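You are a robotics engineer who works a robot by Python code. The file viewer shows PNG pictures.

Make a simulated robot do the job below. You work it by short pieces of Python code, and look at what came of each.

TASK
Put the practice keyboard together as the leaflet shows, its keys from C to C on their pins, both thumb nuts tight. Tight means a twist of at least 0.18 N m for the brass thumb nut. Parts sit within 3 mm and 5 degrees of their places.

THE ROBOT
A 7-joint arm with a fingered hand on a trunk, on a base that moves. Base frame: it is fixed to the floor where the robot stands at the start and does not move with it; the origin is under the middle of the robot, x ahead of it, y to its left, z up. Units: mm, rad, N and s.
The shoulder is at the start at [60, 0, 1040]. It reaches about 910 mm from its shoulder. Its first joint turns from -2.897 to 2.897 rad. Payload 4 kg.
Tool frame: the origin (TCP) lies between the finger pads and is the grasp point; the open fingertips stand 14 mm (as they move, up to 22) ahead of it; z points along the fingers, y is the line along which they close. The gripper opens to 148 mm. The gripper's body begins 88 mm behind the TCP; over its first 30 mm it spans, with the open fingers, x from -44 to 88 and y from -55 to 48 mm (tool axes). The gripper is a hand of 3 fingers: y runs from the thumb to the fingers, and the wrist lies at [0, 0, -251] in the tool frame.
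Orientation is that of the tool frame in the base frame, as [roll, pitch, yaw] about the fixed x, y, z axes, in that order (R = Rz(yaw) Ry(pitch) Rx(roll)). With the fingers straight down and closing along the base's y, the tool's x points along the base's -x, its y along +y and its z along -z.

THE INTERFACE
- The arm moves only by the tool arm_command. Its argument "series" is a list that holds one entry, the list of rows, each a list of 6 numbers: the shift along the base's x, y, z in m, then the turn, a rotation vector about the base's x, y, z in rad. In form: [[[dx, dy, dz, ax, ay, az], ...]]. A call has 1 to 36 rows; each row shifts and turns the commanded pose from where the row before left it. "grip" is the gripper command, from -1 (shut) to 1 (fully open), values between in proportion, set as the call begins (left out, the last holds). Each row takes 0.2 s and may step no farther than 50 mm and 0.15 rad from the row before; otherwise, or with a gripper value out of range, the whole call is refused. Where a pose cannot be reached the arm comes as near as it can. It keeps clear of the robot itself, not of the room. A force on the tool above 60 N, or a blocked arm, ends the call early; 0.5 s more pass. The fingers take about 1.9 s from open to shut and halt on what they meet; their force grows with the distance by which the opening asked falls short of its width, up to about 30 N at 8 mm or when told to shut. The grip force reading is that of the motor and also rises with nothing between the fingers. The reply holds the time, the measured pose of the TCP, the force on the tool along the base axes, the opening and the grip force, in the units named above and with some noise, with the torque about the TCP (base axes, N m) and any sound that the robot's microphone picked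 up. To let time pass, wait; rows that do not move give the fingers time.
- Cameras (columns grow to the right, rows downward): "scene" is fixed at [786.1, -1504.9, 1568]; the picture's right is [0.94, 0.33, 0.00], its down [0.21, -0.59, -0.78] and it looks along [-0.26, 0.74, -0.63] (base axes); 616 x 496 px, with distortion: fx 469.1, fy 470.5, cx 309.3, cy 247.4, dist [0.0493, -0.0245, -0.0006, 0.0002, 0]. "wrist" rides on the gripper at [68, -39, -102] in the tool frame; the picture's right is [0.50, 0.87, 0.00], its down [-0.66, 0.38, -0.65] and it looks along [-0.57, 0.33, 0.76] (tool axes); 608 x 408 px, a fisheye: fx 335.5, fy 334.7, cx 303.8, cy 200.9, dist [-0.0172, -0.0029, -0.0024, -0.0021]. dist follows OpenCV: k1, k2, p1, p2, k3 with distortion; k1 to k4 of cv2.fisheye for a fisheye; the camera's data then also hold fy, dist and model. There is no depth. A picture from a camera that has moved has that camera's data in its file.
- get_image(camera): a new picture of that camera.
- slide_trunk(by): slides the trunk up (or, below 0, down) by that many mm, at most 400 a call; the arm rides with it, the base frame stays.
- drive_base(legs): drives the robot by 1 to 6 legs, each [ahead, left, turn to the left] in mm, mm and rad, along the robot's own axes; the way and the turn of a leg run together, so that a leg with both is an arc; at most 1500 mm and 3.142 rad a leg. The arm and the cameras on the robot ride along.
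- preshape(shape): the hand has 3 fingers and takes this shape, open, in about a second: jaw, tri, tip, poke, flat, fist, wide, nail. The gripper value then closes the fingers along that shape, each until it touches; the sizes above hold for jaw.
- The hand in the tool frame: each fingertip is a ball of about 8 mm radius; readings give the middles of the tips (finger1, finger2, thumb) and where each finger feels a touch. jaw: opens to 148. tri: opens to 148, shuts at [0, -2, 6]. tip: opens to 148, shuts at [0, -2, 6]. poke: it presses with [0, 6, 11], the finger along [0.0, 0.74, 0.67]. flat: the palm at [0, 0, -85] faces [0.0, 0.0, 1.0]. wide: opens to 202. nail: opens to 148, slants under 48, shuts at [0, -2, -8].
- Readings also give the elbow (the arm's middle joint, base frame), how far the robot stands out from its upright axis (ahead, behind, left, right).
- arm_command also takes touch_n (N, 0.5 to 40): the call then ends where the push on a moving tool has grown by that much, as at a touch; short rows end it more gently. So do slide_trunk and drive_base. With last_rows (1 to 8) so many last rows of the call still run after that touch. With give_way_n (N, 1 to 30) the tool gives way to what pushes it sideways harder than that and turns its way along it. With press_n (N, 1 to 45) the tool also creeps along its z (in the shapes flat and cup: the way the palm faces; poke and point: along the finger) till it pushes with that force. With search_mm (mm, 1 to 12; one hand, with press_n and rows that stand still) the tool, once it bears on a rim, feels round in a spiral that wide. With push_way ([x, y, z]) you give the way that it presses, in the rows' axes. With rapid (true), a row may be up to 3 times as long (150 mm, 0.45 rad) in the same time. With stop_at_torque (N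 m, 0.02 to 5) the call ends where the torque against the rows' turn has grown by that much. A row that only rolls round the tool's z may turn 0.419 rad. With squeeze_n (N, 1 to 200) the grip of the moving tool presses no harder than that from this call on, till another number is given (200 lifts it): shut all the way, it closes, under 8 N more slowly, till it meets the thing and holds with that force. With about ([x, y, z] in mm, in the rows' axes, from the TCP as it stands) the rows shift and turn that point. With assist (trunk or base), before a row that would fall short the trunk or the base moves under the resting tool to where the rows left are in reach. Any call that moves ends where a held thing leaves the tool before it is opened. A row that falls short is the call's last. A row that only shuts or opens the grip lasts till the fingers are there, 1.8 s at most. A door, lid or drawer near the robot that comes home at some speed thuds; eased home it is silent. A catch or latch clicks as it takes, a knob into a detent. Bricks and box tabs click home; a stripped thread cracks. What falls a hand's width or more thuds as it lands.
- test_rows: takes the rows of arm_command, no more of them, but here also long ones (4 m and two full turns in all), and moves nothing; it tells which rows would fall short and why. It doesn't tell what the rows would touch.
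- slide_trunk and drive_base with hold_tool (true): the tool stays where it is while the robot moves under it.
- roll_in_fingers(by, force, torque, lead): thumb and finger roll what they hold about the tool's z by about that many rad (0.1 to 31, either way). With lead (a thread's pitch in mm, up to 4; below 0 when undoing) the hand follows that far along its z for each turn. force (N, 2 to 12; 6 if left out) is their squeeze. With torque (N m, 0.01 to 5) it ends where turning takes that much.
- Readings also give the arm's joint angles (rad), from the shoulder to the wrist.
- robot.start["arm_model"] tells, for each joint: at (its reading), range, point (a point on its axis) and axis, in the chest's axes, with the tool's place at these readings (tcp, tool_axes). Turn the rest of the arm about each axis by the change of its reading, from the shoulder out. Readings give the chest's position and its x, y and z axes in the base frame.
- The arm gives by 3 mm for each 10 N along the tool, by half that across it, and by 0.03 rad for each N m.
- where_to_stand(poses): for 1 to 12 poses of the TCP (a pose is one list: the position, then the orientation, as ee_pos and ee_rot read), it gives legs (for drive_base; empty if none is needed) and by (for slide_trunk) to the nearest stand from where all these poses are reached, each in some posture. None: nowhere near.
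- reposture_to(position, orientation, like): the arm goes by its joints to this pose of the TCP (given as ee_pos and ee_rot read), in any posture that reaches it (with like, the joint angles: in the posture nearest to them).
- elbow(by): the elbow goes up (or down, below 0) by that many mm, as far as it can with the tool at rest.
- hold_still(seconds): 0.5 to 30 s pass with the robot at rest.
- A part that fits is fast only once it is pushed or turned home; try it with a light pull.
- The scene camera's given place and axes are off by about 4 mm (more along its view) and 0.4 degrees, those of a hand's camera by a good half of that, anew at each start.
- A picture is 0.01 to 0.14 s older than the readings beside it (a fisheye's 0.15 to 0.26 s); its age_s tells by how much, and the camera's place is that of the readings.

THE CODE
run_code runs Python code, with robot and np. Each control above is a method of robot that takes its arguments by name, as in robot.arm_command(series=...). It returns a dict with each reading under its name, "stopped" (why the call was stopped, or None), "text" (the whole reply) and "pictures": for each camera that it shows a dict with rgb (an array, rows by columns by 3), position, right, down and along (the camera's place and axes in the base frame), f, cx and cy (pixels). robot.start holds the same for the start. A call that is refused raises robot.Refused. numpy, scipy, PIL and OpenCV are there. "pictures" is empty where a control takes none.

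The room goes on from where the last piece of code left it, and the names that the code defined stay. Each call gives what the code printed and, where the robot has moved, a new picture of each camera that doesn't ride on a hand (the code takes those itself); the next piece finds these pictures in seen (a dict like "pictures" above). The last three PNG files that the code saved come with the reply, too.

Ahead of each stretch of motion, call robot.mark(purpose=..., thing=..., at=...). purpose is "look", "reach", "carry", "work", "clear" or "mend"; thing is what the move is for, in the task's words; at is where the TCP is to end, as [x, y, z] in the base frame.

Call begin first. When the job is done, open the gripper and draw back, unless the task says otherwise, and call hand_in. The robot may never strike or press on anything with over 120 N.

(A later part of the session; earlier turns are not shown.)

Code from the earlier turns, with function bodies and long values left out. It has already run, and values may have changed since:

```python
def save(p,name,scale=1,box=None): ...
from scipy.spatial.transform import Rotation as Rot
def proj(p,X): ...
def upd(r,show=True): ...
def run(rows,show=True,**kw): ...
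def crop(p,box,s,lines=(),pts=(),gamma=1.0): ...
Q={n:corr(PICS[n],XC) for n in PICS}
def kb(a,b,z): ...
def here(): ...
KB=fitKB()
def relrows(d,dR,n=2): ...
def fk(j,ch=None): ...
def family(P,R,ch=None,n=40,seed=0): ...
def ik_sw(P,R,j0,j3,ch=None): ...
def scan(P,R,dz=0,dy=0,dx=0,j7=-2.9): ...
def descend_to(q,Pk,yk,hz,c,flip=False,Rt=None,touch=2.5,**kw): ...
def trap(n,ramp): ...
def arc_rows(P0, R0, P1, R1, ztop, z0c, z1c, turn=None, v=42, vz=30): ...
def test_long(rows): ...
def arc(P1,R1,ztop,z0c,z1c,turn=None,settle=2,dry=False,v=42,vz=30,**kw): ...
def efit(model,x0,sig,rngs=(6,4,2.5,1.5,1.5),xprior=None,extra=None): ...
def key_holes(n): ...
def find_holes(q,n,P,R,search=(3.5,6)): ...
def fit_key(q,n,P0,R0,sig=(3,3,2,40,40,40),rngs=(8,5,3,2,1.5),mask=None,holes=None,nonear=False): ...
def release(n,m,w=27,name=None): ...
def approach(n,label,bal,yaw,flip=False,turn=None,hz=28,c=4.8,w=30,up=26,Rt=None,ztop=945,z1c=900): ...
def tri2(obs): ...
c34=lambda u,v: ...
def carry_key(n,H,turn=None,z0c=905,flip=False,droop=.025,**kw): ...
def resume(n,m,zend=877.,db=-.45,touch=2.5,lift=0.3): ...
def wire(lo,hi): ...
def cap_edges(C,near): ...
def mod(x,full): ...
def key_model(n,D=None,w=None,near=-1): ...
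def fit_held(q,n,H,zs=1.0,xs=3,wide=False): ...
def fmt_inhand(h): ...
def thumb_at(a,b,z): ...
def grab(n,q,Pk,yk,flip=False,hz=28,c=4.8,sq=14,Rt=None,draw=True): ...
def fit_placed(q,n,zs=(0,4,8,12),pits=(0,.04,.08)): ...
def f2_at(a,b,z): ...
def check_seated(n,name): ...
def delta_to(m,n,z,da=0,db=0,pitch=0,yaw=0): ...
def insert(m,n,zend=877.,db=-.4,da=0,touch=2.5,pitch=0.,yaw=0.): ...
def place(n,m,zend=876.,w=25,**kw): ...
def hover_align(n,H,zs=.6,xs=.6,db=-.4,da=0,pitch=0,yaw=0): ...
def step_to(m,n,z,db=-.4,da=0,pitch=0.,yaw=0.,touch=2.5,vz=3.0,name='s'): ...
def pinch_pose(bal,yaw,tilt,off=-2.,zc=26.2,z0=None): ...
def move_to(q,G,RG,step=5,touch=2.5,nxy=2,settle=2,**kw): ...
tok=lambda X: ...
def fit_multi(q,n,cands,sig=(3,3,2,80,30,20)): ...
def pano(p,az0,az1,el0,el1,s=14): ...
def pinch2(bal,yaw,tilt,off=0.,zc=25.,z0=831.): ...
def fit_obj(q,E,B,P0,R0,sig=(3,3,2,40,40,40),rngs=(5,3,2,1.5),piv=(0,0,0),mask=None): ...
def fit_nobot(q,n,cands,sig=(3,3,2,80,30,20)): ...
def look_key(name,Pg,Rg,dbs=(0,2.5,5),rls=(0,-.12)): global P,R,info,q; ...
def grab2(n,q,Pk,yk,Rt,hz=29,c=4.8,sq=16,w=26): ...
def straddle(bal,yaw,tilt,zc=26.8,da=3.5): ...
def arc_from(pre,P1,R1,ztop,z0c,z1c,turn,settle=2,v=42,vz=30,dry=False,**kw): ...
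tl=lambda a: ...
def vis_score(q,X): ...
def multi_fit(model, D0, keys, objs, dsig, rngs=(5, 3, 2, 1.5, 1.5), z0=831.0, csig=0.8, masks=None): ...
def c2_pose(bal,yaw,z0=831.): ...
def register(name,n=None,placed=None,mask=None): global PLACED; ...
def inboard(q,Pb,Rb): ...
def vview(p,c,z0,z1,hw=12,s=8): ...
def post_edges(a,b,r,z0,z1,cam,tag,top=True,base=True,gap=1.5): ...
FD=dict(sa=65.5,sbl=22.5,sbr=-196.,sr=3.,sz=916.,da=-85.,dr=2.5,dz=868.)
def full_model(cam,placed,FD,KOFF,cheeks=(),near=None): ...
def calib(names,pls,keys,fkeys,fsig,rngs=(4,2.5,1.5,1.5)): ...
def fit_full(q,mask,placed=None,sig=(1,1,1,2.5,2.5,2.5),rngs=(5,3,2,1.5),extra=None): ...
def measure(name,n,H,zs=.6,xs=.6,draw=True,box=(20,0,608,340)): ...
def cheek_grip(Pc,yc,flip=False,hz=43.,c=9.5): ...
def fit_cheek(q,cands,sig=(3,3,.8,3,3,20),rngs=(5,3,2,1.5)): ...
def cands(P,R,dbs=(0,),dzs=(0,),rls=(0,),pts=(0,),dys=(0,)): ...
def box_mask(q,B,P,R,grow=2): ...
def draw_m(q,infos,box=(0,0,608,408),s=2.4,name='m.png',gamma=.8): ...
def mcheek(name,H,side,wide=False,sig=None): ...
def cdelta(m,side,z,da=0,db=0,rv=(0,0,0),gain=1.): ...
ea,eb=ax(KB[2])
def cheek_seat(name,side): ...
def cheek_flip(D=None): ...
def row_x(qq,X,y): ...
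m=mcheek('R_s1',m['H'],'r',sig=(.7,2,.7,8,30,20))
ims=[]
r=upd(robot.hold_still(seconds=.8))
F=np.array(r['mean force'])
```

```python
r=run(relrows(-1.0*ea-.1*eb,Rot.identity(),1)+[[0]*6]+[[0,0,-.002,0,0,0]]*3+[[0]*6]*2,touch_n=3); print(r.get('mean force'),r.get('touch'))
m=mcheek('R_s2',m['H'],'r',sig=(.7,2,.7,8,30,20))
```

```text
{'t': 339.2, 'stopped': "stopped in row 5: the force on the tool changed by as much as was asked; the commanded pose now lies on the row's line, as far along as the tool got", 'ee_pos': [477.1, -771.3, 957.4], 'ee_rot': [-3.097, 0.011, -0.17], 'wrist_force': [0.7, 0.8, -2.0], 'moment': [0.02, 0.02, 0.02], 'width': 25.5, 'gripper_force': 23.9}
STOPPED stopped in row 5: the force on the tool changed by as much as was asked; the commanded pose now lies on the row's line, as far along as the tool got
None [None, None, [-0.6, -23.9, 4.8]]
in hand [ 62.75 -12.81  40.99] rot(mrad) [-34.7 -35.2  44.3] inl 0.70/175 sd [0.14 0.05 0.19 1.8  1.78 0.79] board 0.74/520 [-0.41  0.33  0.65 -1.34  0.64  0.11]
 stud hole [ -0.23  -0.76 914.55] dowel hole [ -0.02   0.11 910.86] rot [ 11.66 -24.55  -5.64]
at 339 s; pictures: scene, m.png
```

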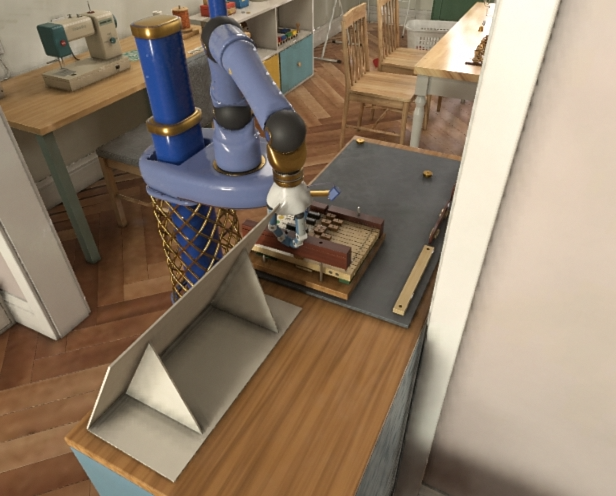

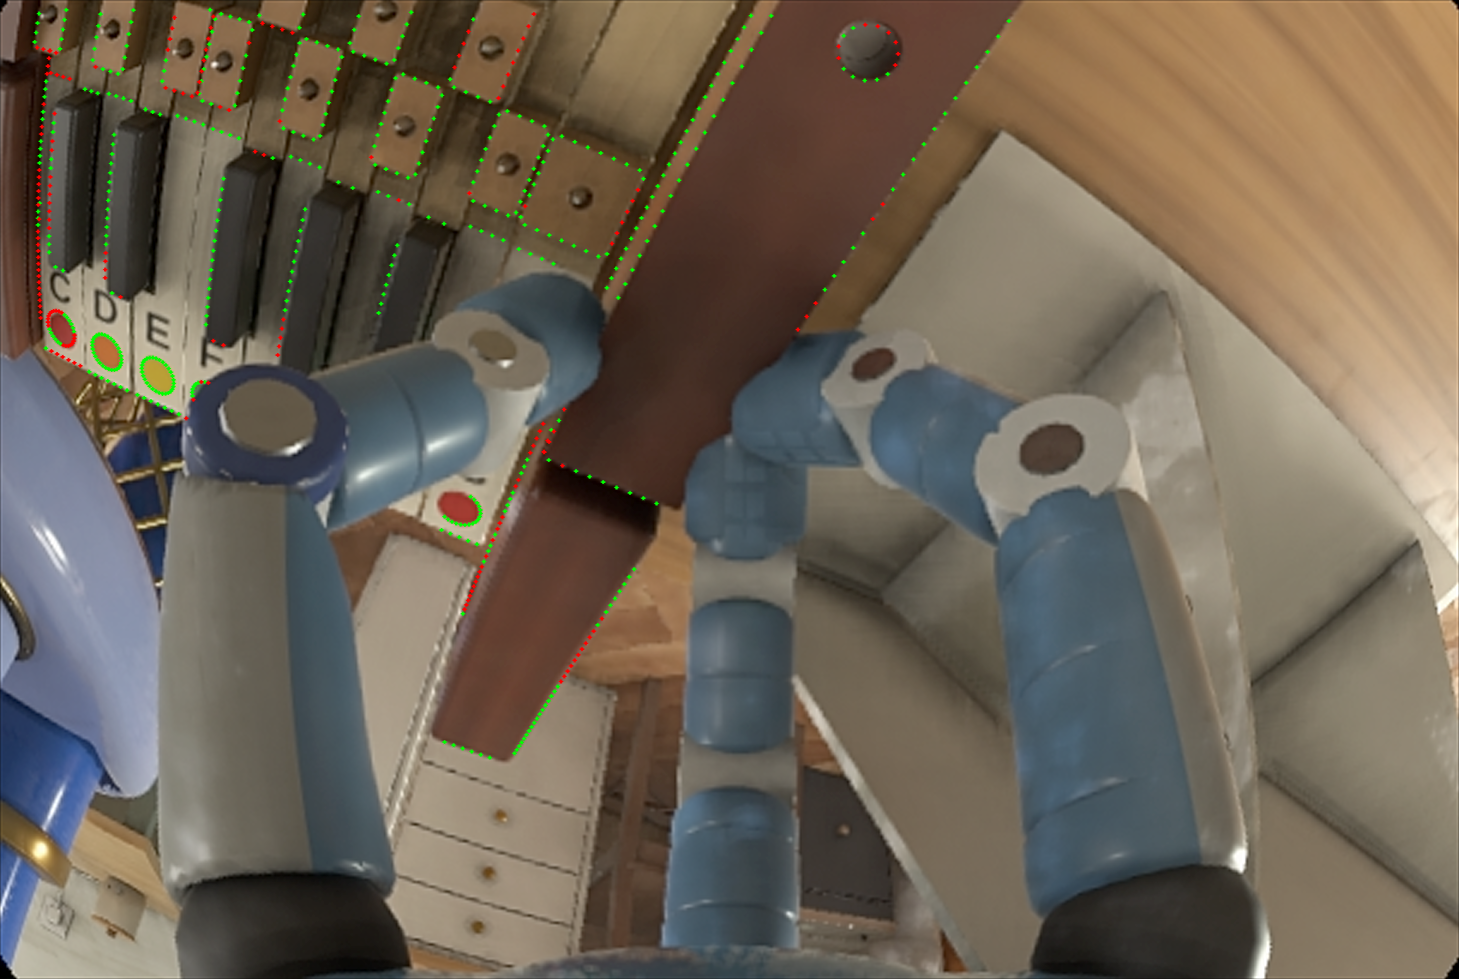

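```python
d,dR=cdelta(m,'r',913.5,da=-.3,db=-.6,rv=(.005,0,0)); r=run(relrows(d,dR,2)+[[0,0,-.004,0,0,0]]*2+[[0]*6]*2,touch_n=4); print(r.get('mean force'),r.get('touch'))
m=mcheek('R_s3',m['H'],'r',sig=(.7,2,.7,8,30,20))
```

```text
{'t': 340.6, 'stopped': None, 'ee_pos': [478.3, -772.5, 948.2], 'ee_rot': [-3.109, 0.033, -0.17], 'wrist_force': [-0.3, 0.4, -1.5], 'moment': [-0.01, -0.01, -0.03], 'width': 25.5, 'gripper_force': 24.3}
[-0.47, -0.09, -1.91] [None, None, [0.5, -25.1, 4.6]]
in hand [ 62.7  -12.84  41.01] rot(mrad) [-34.7 -34.7  45.6] inl 0.77/175 sd [0.13 0.05 0.18 1.81 1.96 0.81] board 0.81/518 [-0.77 -0.68  0.17  1.75 -1.76 -0.96]
 stud hole [ -0.16  -0.73 904.37] dowel hole [  0.01  -0.25 904.52] rot [-2.9   1.05 -3.18]
at 341 s; pictures: scene, m.png
```

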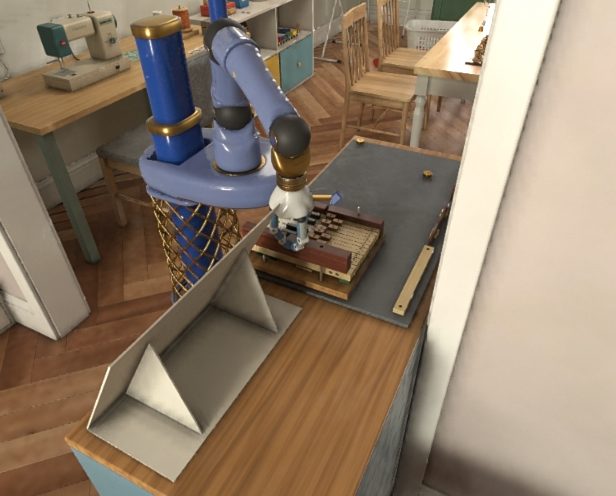

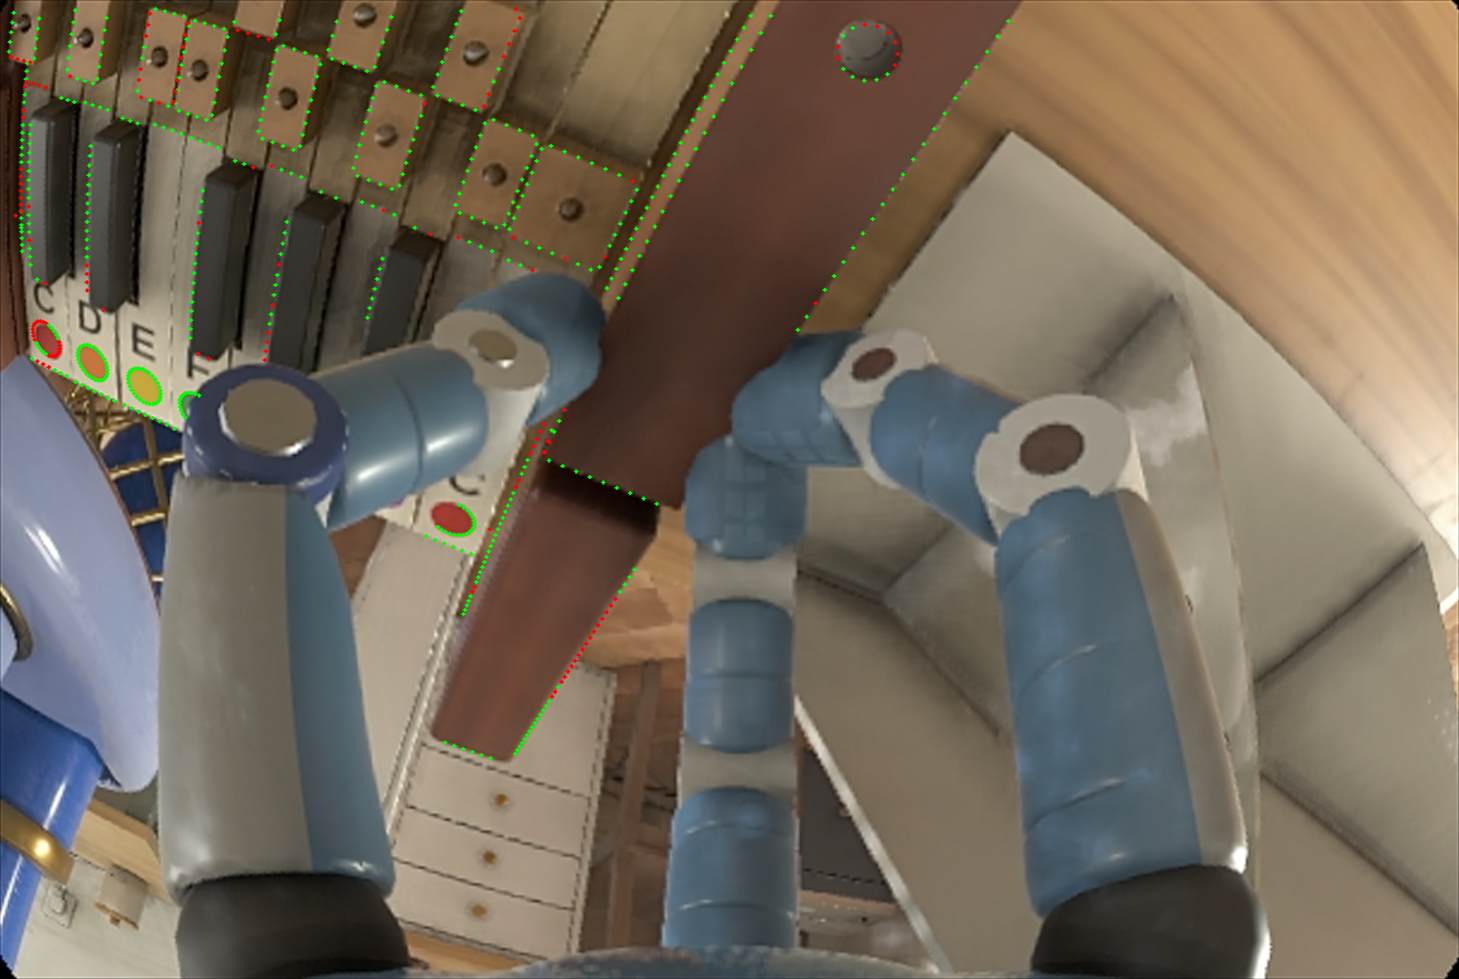

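```python
r=run(relrows(-.2*ea+[0,0,-31],Rot.identity(),6)+[[0]*6]*2,touch_n=3); print(r.get('mean force'),r.get('touch'))
m=mcheek('R_s4',m['H'],'r',sig=(.7,2,.7,8,30,20))
```

```text
{'t': 341.6, 'stopped': "stopped in row 3: the force on the tool changed by as much as was asked; the commanded pose now lies on the row's line, as far along as the tool got", 'ee_pos': [478.1, -771.4, 944.1], 'ee_rot': [-3.108, 0.033, -0.17], 'wrist_force': [-2.1, 0.5, -1.1], 'moment': [0.02, 0.03, -0.01], 'width': 25.6, 'gripper_force': 24.0}
STOPPED stopped in row 3: the force on the tool changed by as much as was asked; the commanded pose now lies on the row's line, as far along as the tool got
None [None, None, [-0.1, -23.9, 4.9]]
in hand [ 63.1  -12.53  40.16] rot(mrad) [-35.8 -47.7  41. ] inl 0.74/175 sd [0.12 0.05 0.18 1.88 1.99 0.89] board 0.78/484 [-1.07  0.37  0.64  1.39 -1.52 -0.28]
 stud hole [ -0.05  -0.66 900.97] dowel hole [  0.13   0.6  899.2 ] rot [ -3.63 -11.72  -8.42]
at 342 s; pictures: scene, m.png
```

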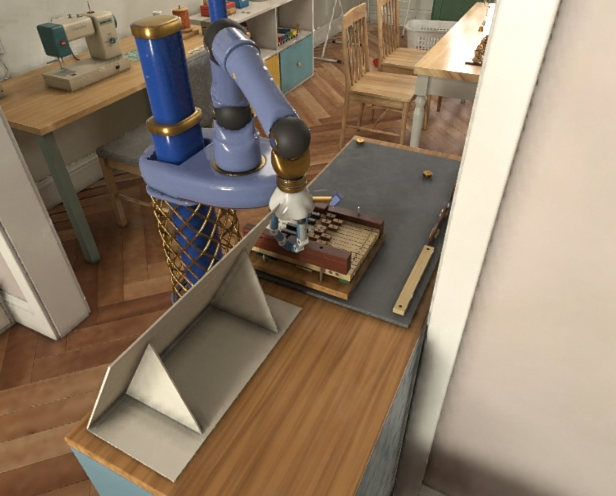

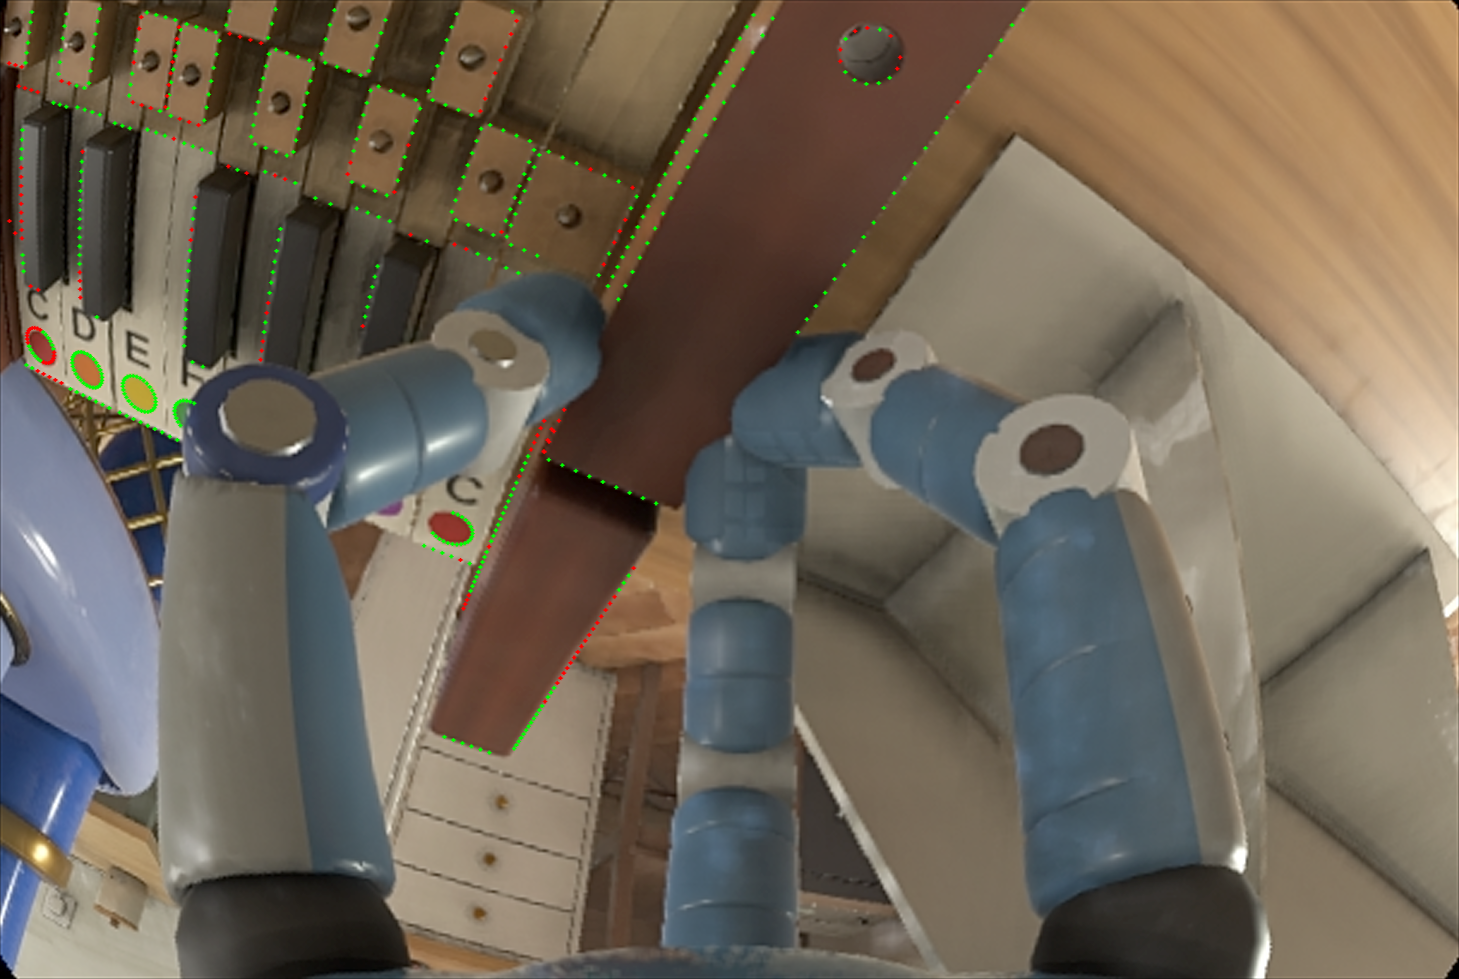

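```python
import inspect
print(m.keys())
print(here())
```

```text
dict_keys(['q', 'H', 'P', 'R', 'Pb', 'Rb', 'p', 'r', 'ik', 'ib', 'e1', 'e2'])
(array([ 477.99, -771.27,  944.78]), Rotation.from_matrix(array([[ 0.99, -0.17, -0.03],
                            [-0.17, -0.99,  0.04],
                            [-0.04, -0.03, -1.  ]])))
at 342 s; pictures: none, as the robot has not moved
```

```python
d,dR=cdelta(m,'r',900,da=-0.8,db=-.6); print(d,dR.as_rotvec())
d2,dR2=cdelta(m,'r',884,da=-0.8,db=-.6); print(d2)
robot.mark(purpose="carry",thing="right cheek",at=[float(v) for v in (m['q']['P']+d2+[0,0,-22])])
r=run(relrows(d,dR,2)+relrows(d2-d,Rot.identity(),5)+[[0]*6]*4,touch_n=3)
print(r['text'][:900])
m=mcheek('R_s5',m['H'],'r',sig=(.7,2,.7,8,30,20))
```

```text
[-0.23 -0.59 -0.28] [0.   0.01 0.01]
[ -0.21  -0.57 -16.28]
{'t': 342.9, 'stopped': "stopped in row 4: the force on the tool changed by as much as was asked; the commanded pose now lies on the row's line, as far along as the tool got", 'ee_pos': [479.8, -771.7, 944.2], 'ee_rot': [-3.102, 0.049, -0.153], 'wrist_force': [-1.2, -0.5, -0.4], 'moment': [-0.02, 0.01, 0.0], 'width': 25.6, 'gripper_force': 23.7}
STOPPED stopped in row 4: the force on the tool changed by as much as was asked; the commanded pose now lies on the row's line, as far along as the tool got
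t: 342.9
ee_pos: [479.8, -771.7, 944.2]
ee_rot: [-3.102, 0.049, -0.153]
wrist_force: [-1.2, -0.5, -0.4]
moment: [-0.02, 0.01, 0.0]
width: 25.6
gripper_force: 23.7
shape: jaw
fingertips: [[7.2, 6.5, 3.7], [-2.6, 5.7, 3.8], [-0.2, -28.5, 5.6]]
touch: [-, -, [-0.2, -24.7, 4.9]]
joint angles: [0.972, 0.686, 0.349, 1.288, -0.227, 1.269, 0.998]
elbow: [259.9, -566.2, 1277.0]
joints allow a turn about the tool's z of: [2.269, -4.363]
trunk travel left (down, up): [-473.0, 117.0]
robot x, y, heading: [76.7, -357.7, -0.112]
stands out: [548.0, 319.0, 320.0, 433.0]
chest position: [76.5, -357.3, 1038.1]
chest axes: [[0.9937, -0.1125, 0.0], [0.1125, 0.9937, 0.0001], [0.0, -0.0001, 1.0]]
stopped in row 4: the force on the tool changed by as much as was asked; the commanded pose now lies on the row's line, as far along as the tool got
in hand [ 63.69 -12.68  39.16] rot(mrad) [-32.3 -65.3  39.9] inl 0.66/173 sd [0.12 0.05 0.18 1.89 1.83 0.8 ] board 0.78/476 [ 0.99  0.02  0.26  0.63 -1.19 -1.05]
 stud hole [ -0.06   0.08 900.73] dowel hole [  0.12  -0.84 898.36] rot [  8.43 -15.74   6.2 ]
at 343 s; pictures: scene, m.png
```

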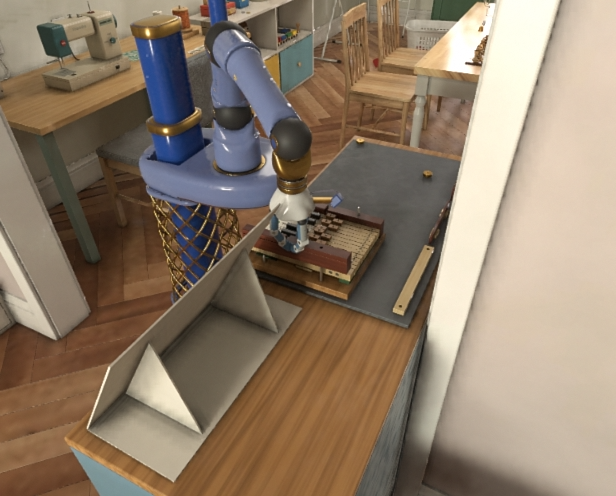

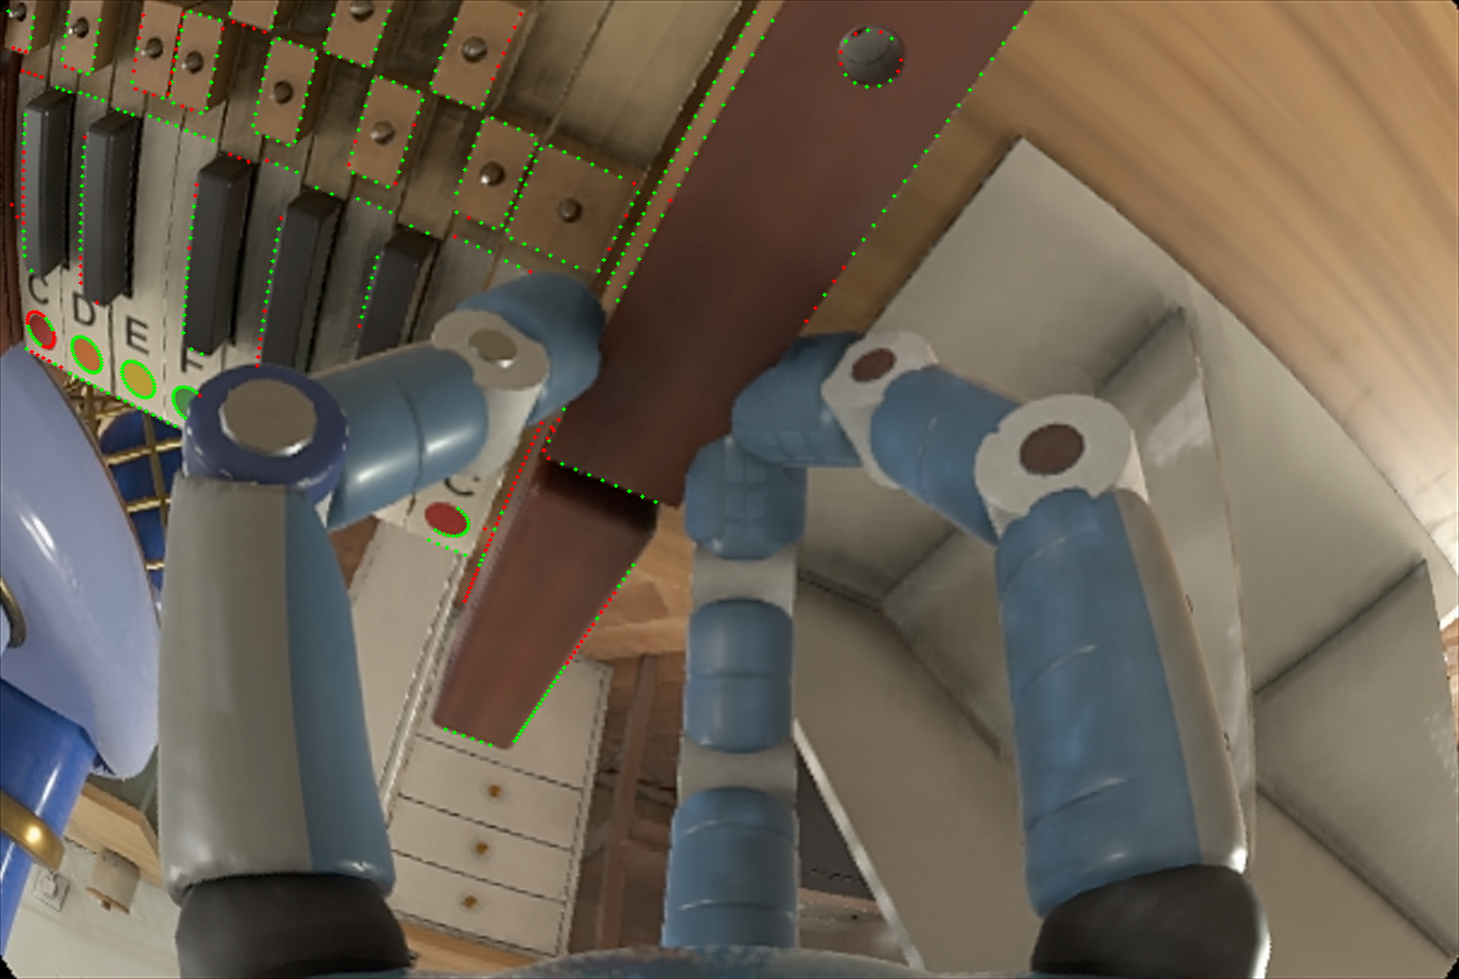

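```python
r=robot.hold_still(seconds=1.5); print(r['wrist_force'],r['moment'],r['ee_pos'],r['ee_rot'])
m2=mcheek('R_s5b',m['H'],'r',sig=(.7,2,.7,8,30,20))
print(FD)
print(list(Q.keys())[-40:])
```

```text
[-0.3, -0.2, -0.9] [0.01, 0.0, 0.0] [479.8, -771.8, 944.2] [-3.102, 0.049, -0.153]
in hand [ 63.77 -12.82  39.06] rot(mrad) [-31.4 -66.2  41.4] inl 0.67/174 sd [0.14 0.05 0.18 1.87 1.82 0.82] board 0.76/476 [ 1.01  0.15  0.25  0.67 -1.31 -0.5 ]
 stud hole [  0.01   0.03 900.84] dowel hole [  0.2   -1.03 898.33] rot [  9.24 -16.69   7.06]
{'sa': 65.61629900882568, 'sbl': 22.283948554002016, 'sbr': -195.72703377261388, 'sr': 2.9353657701716496, 'sz': 915.6733896964084, 'da': -85.15052359681049, 'dr': 2.5939429169928747, 'dz': 868.0}
['B_low', 'B_grip', 'B_hov', 'B_hov2', 'B_hov3', 'B_s1', 'B_s2', 'B_rel', 'C2_pre', 'C2_low', 'C2_grip', 'C2_grip2', 'C2_hov', 'C2_hov2', 'C2_s1', 'C2_s2', 'C2_rel', 'L_pre', 'L_low', 'L_grip', 'L_hov', 'L_hov2', 'L_hov3', 'L_hov4', 'L_hov5', 'L_s1', 'L_s2', 'L_s3', 'L_rel', 'R_pre', 'R_low', 'R_grip', 'R_hov', 'R_hov2', 'R_s1', 'R_s2', 'R_s3', 'R_s4', 'R_s5', 'R_s5b']
at 344 s; pictures: scene, m.png
```

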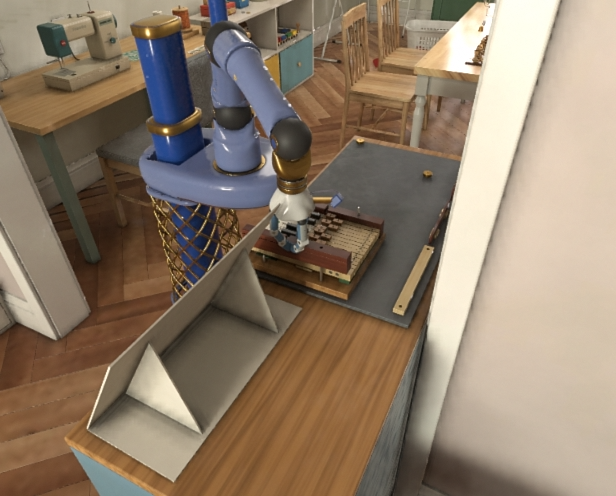

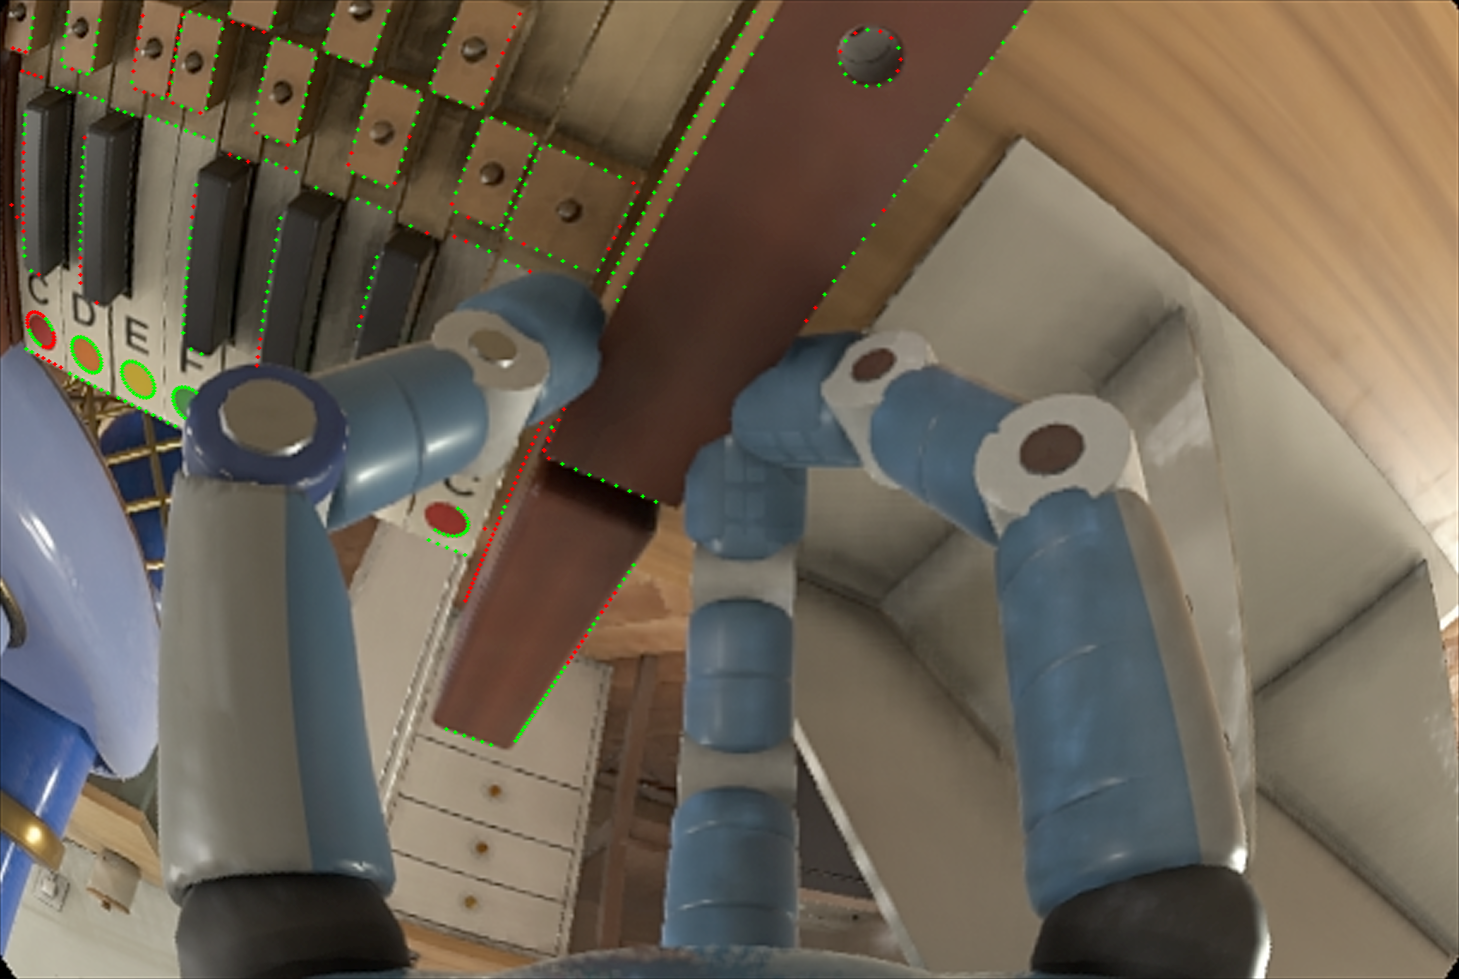

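```python
names=['R_hov2','R_s1','R_s2','R_s3','R_s4','R_s5b']
ims=[]
for n in names:
    q=Q[n]
    Ph=q['P']+q['R'].apply(m['H'][0]); Rh=q['R']*m['H'][1]
    c=proj(q,(Ph+Rh.apply([0,0,44]))[None])[0]
    ims.append(crop(q,(c[0]-30,c[1]-25,c[0]+30,c[1]+35),8,gamma=.6))
    print(n,q['P'],c)
im=np.vstack([np.hstack(ims[:3]),np.hstack(ims[3:])]); save(im,'a.png')
q=Q['R_s5b']; Pb,Rb=m2['Pb'],m2['Rb']
L=[]
for z,c in [(915.7,(0,255,0)),(900.5,(255,255,0))]:
    t=np.linspace(0,2*np.pi,40); X=Pb+Rb.apply(np.c_[FD['sa']+3*np.cos(t),FD['sbr']+3*np.sin(t),np.full(40,z-860)]); L.append((proj(q,X),c))
c=L[0][0].mean(0); print(c)
save(crop(q,(c[0]-40,c[1]-25,c[0]+50,c[1]+40),12,lines=L,gamma=.6),'b.png')
```

```text
R_hov2 [ 479.79 -770.97  961.6 ] [362.27  24.  ]
R_s1 [ 478.98 -772.21  959.76] [362.27  24.  ]
R_s2 [ 477.44 -772.46  957.67] [362.27  24.  ]
R_s3 [ 478.56 -772.69  948.51] [362.27  24.  ]
R_s4 [ 477.99 -771.27  944.78] [362.27  24.  ]
R_s5b [ 480.02 -772.42  943.96] [362.27  24.  ]
[354.2    6.46]
at 344 s; pictures: a.png, b.png
```

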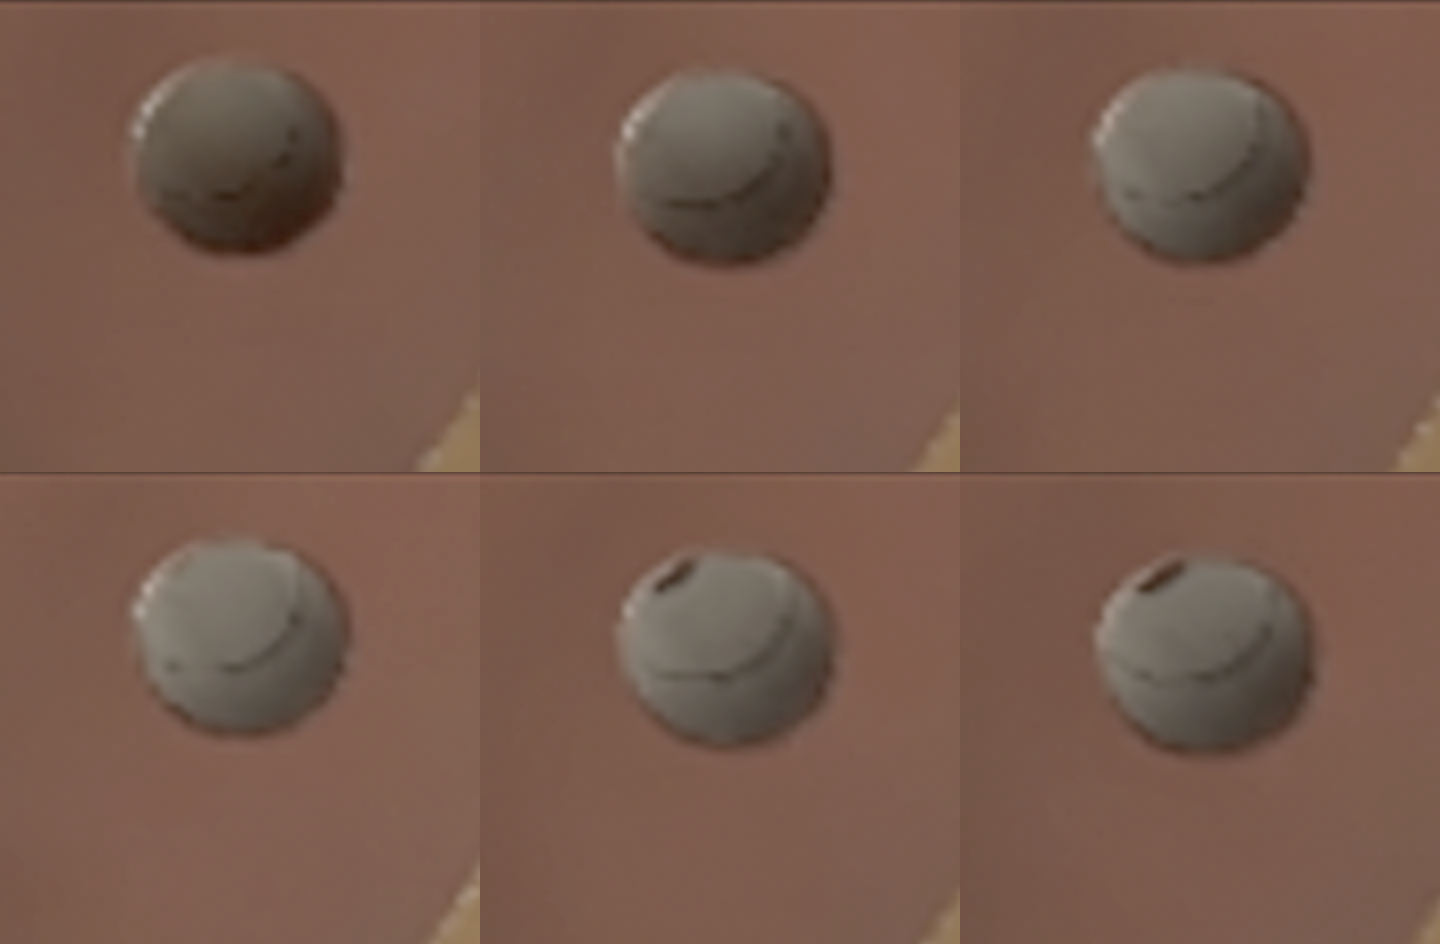

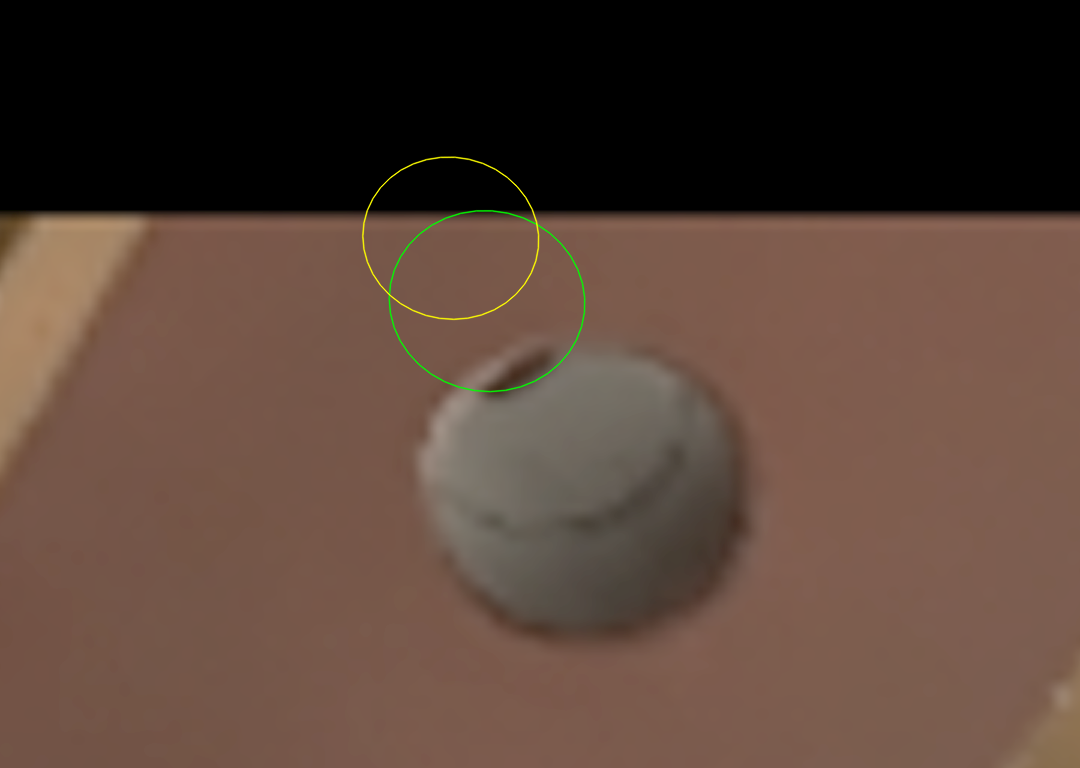

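```python
m=m2
d,dR=cdelta(m,'r',902.3,da=-0.9,db=-.5); print(d,dR.as_rotvec())
robot.mark(purpose="mend",thing="right cheek",at=[float(v) for v in (m['q']['P']+d)])
r=run(relrows(d,dR,2)+[[0]*6]*5)
m=mcheek('R_s6',m['H'],'r',sig=(.7,2,.7,8,30,20))
```

```text
[-0.25  0.33  2.6 ] [-0.01  0.02 -0.01]
{'t': 345.8, 'stopped': None, 'ee_pos': [479.7, -773.0, 946.7], 'ee_rot': [-3.111, 0.064, -0.163], 'wrist_force': [0.5, -0.1, -1.5], 'moment': [-0.03, -0.01, 0.04], 'width': 25.6, 'gripper_force': 24.3}
in hand [ 63.29 -13.01  39.97] rot(mrad) [-32.6 -52.3  46.3] inl 0.66/176 sd [0.13 0.05 0.17 1.85 1.94 0.82] board 0.80/479 [ 0.53  0.06  0.62  0.64 -1.   -0.47]
 stud hole [ -0.96  -0.79 901.07] dowel hole [ -0.78  -1.33 903.02] rot [ 0.37 12.93  3.58]
at 346 s; pictures: scene, m.png
```

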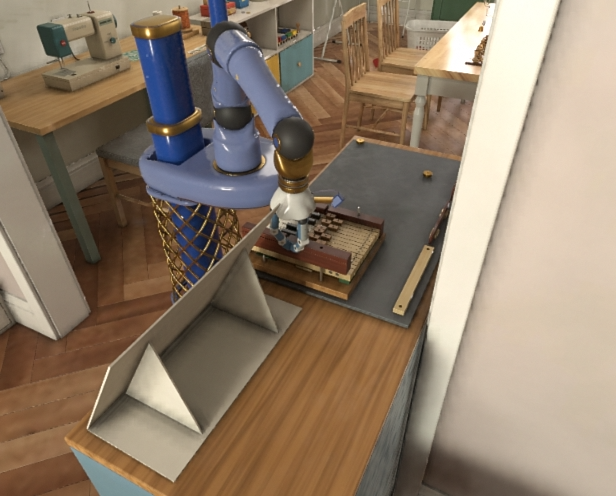

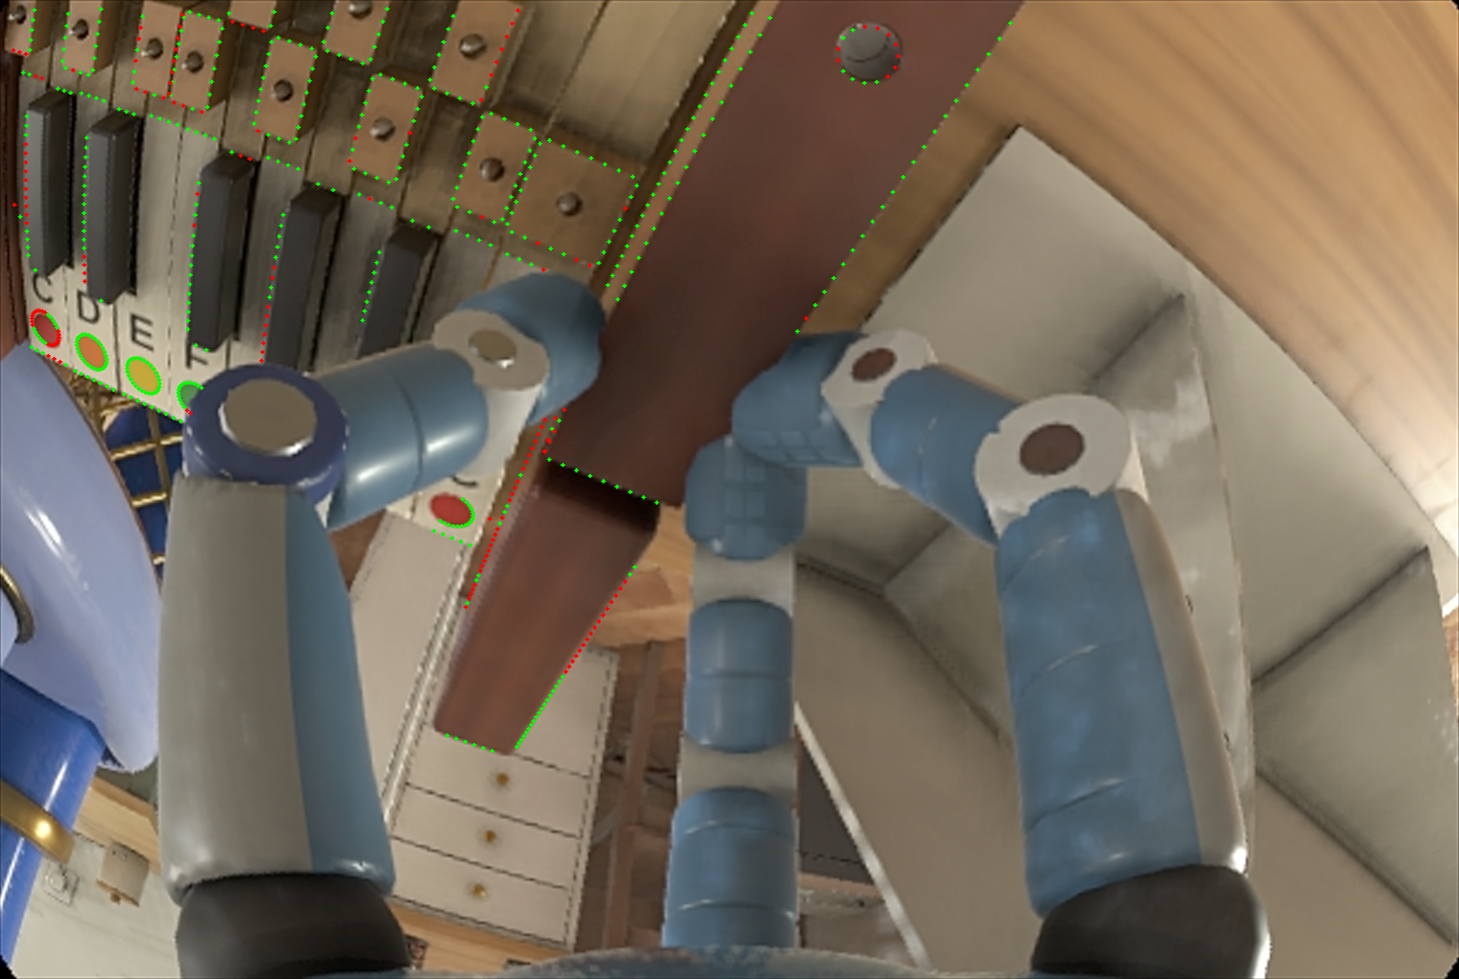

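```python
d,dR=cdelta(m,'r',902.0,da=-0.55,db=-.6); print(d,dR.as_rotvec())
robot.mark(purpose="carry",thing="right cheek",at=[float(v) for v in (m['q']['P']+d+[0,0,-40])])
r=run(relrows(d,dR,2)+[[0]*6]*2+relrows([0,0,-4],Rot.identity(),3)+relrows([0,0,-12],Rot.identity(),3)+[[0]*6]*4,touch_n=3)
m=mcheek('R_s7',m['H'],'r',sig=(.7,2,.7,8,30,20))
```

```text
[-0.13  0.44  0.14] [-0.   -0.01 -0.  ]
{'t': 348.1, 'stopped': "stopped in row 9: the force on the tool changed by as much as was asked; the commanded pose now lies on the row's line, as far along as the tool got", 'ee_pos': [477.5, -773.2, 944.8], 'ee_rot': [-3.114, 0.052, -0.161], 'wrist_force': [-2.2, 0.4, -0.4], 'moment': [0.01, -0.03, 0.03], 'width': 25.6, 'gripper_force': 24.5}
STOPPED stopped in row 9: the force on the tool changed by as much as was asked; the commanded pose now lies on the row's line, as far along as the tool got
in hand [ 64.25 -12.8   38.02] rot(mrad) [-32.9 -81.6  42.3] inl 0.64/174 sd [0.14 0.05 0.18 1.87 1.88 0.85] board 0.81/480 [-0.81 -0.8   1.83  0.16 -0.15  0.8 ]
 stud hole [ -0.27  -0.83 900.84] dowel hole [ -0.04  -0.84 896.48] rot [ -4.24 -28.93  -0.05]
at 348 s; pictures: scene, m.png
```

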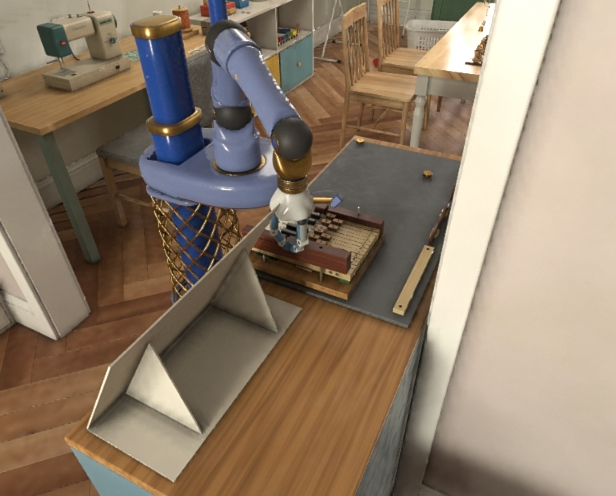

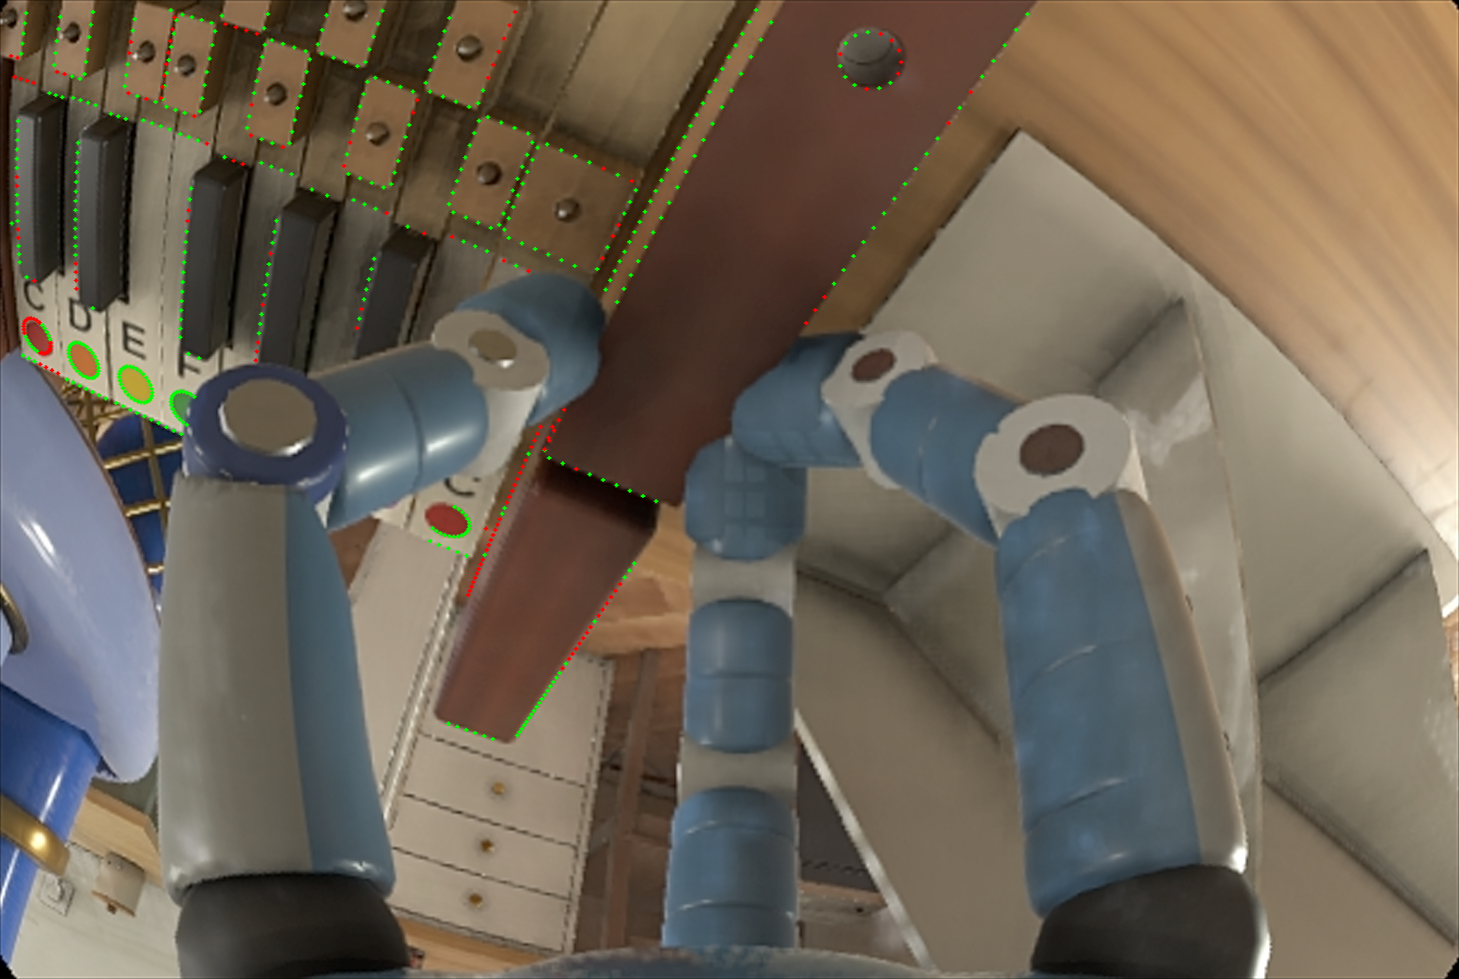

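```python
r=robot.hold_still(seconds=3); print(r['wrist_force'],r['moment'],r['ee_pos'],r['ee_rot'])
print(Q['R_hov2'].keys())
ims=[]
for n in ['B_hov','B_s2','C2_hov','C2_s2','C2_rel','L_hov','L_rel']:
    q=Q[n]
    for b in (FD['sbr'],FD['sbl']):
        X=kb(FD['sa'],b,900); uv=proj(q,X[None])[0]; dist=np.linalg.norm(X-q['position'])
        print(n,b,uv.round(),dist.round())
        if 0<uv[0]<608 and 0<uv[1]<408 and dist<220: ims.append(vview(q,X,868,925,hw=9,s=12))
save(np.hstack(ims),'a.png')
```

```text
[-1.5, 0.0, -0.3] [0.02, 0.0, 0.02] [477.5, -773.1, 944.9] [-3.114, 0.052, -0.161]
dict_keys(['position', 'right', 'down', 'along', 'f', 'cx', 'cy', 'fy', 'dist', 'model', 'age_s', 'rgb', 'reads', 'P', 'R', 'tips', 'sm'])
B_hov -195.72703377261388 [164. 182.] 188.0
B_hov 22.283948554002016 [443. 292.] 278.0
B_s2 -195.72703377261388 [155. 214.] 174.0
B_s2 22.283948554002016 [464. 325.] 260.0
C2_hov -195.72703377261388 [189. 209.] 184.0
C2_hov 22.283948554002016 [468. 334.] 275.0
C2_s2 -195.72703377261388 [181. 229.] 173.0
C2_s2 22.283948554002016 [481. 337.] 267.0
C2_rel -195.72703377261388 [181. 230.] 172.0
C2_rel 22.283948554002016 [482. 338.] 267.0
L_hov -195.72703377261388 [-7. 62.] 291.0
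L_hov 22.283948554002016 [240. 175.] 218.0
L_rel -195.72703377261388 [-60. 110.] 259.0
L_rel 22.283948554002016 [227. 248.] 171.0
at 351 s; pictures: scene, a.png
```

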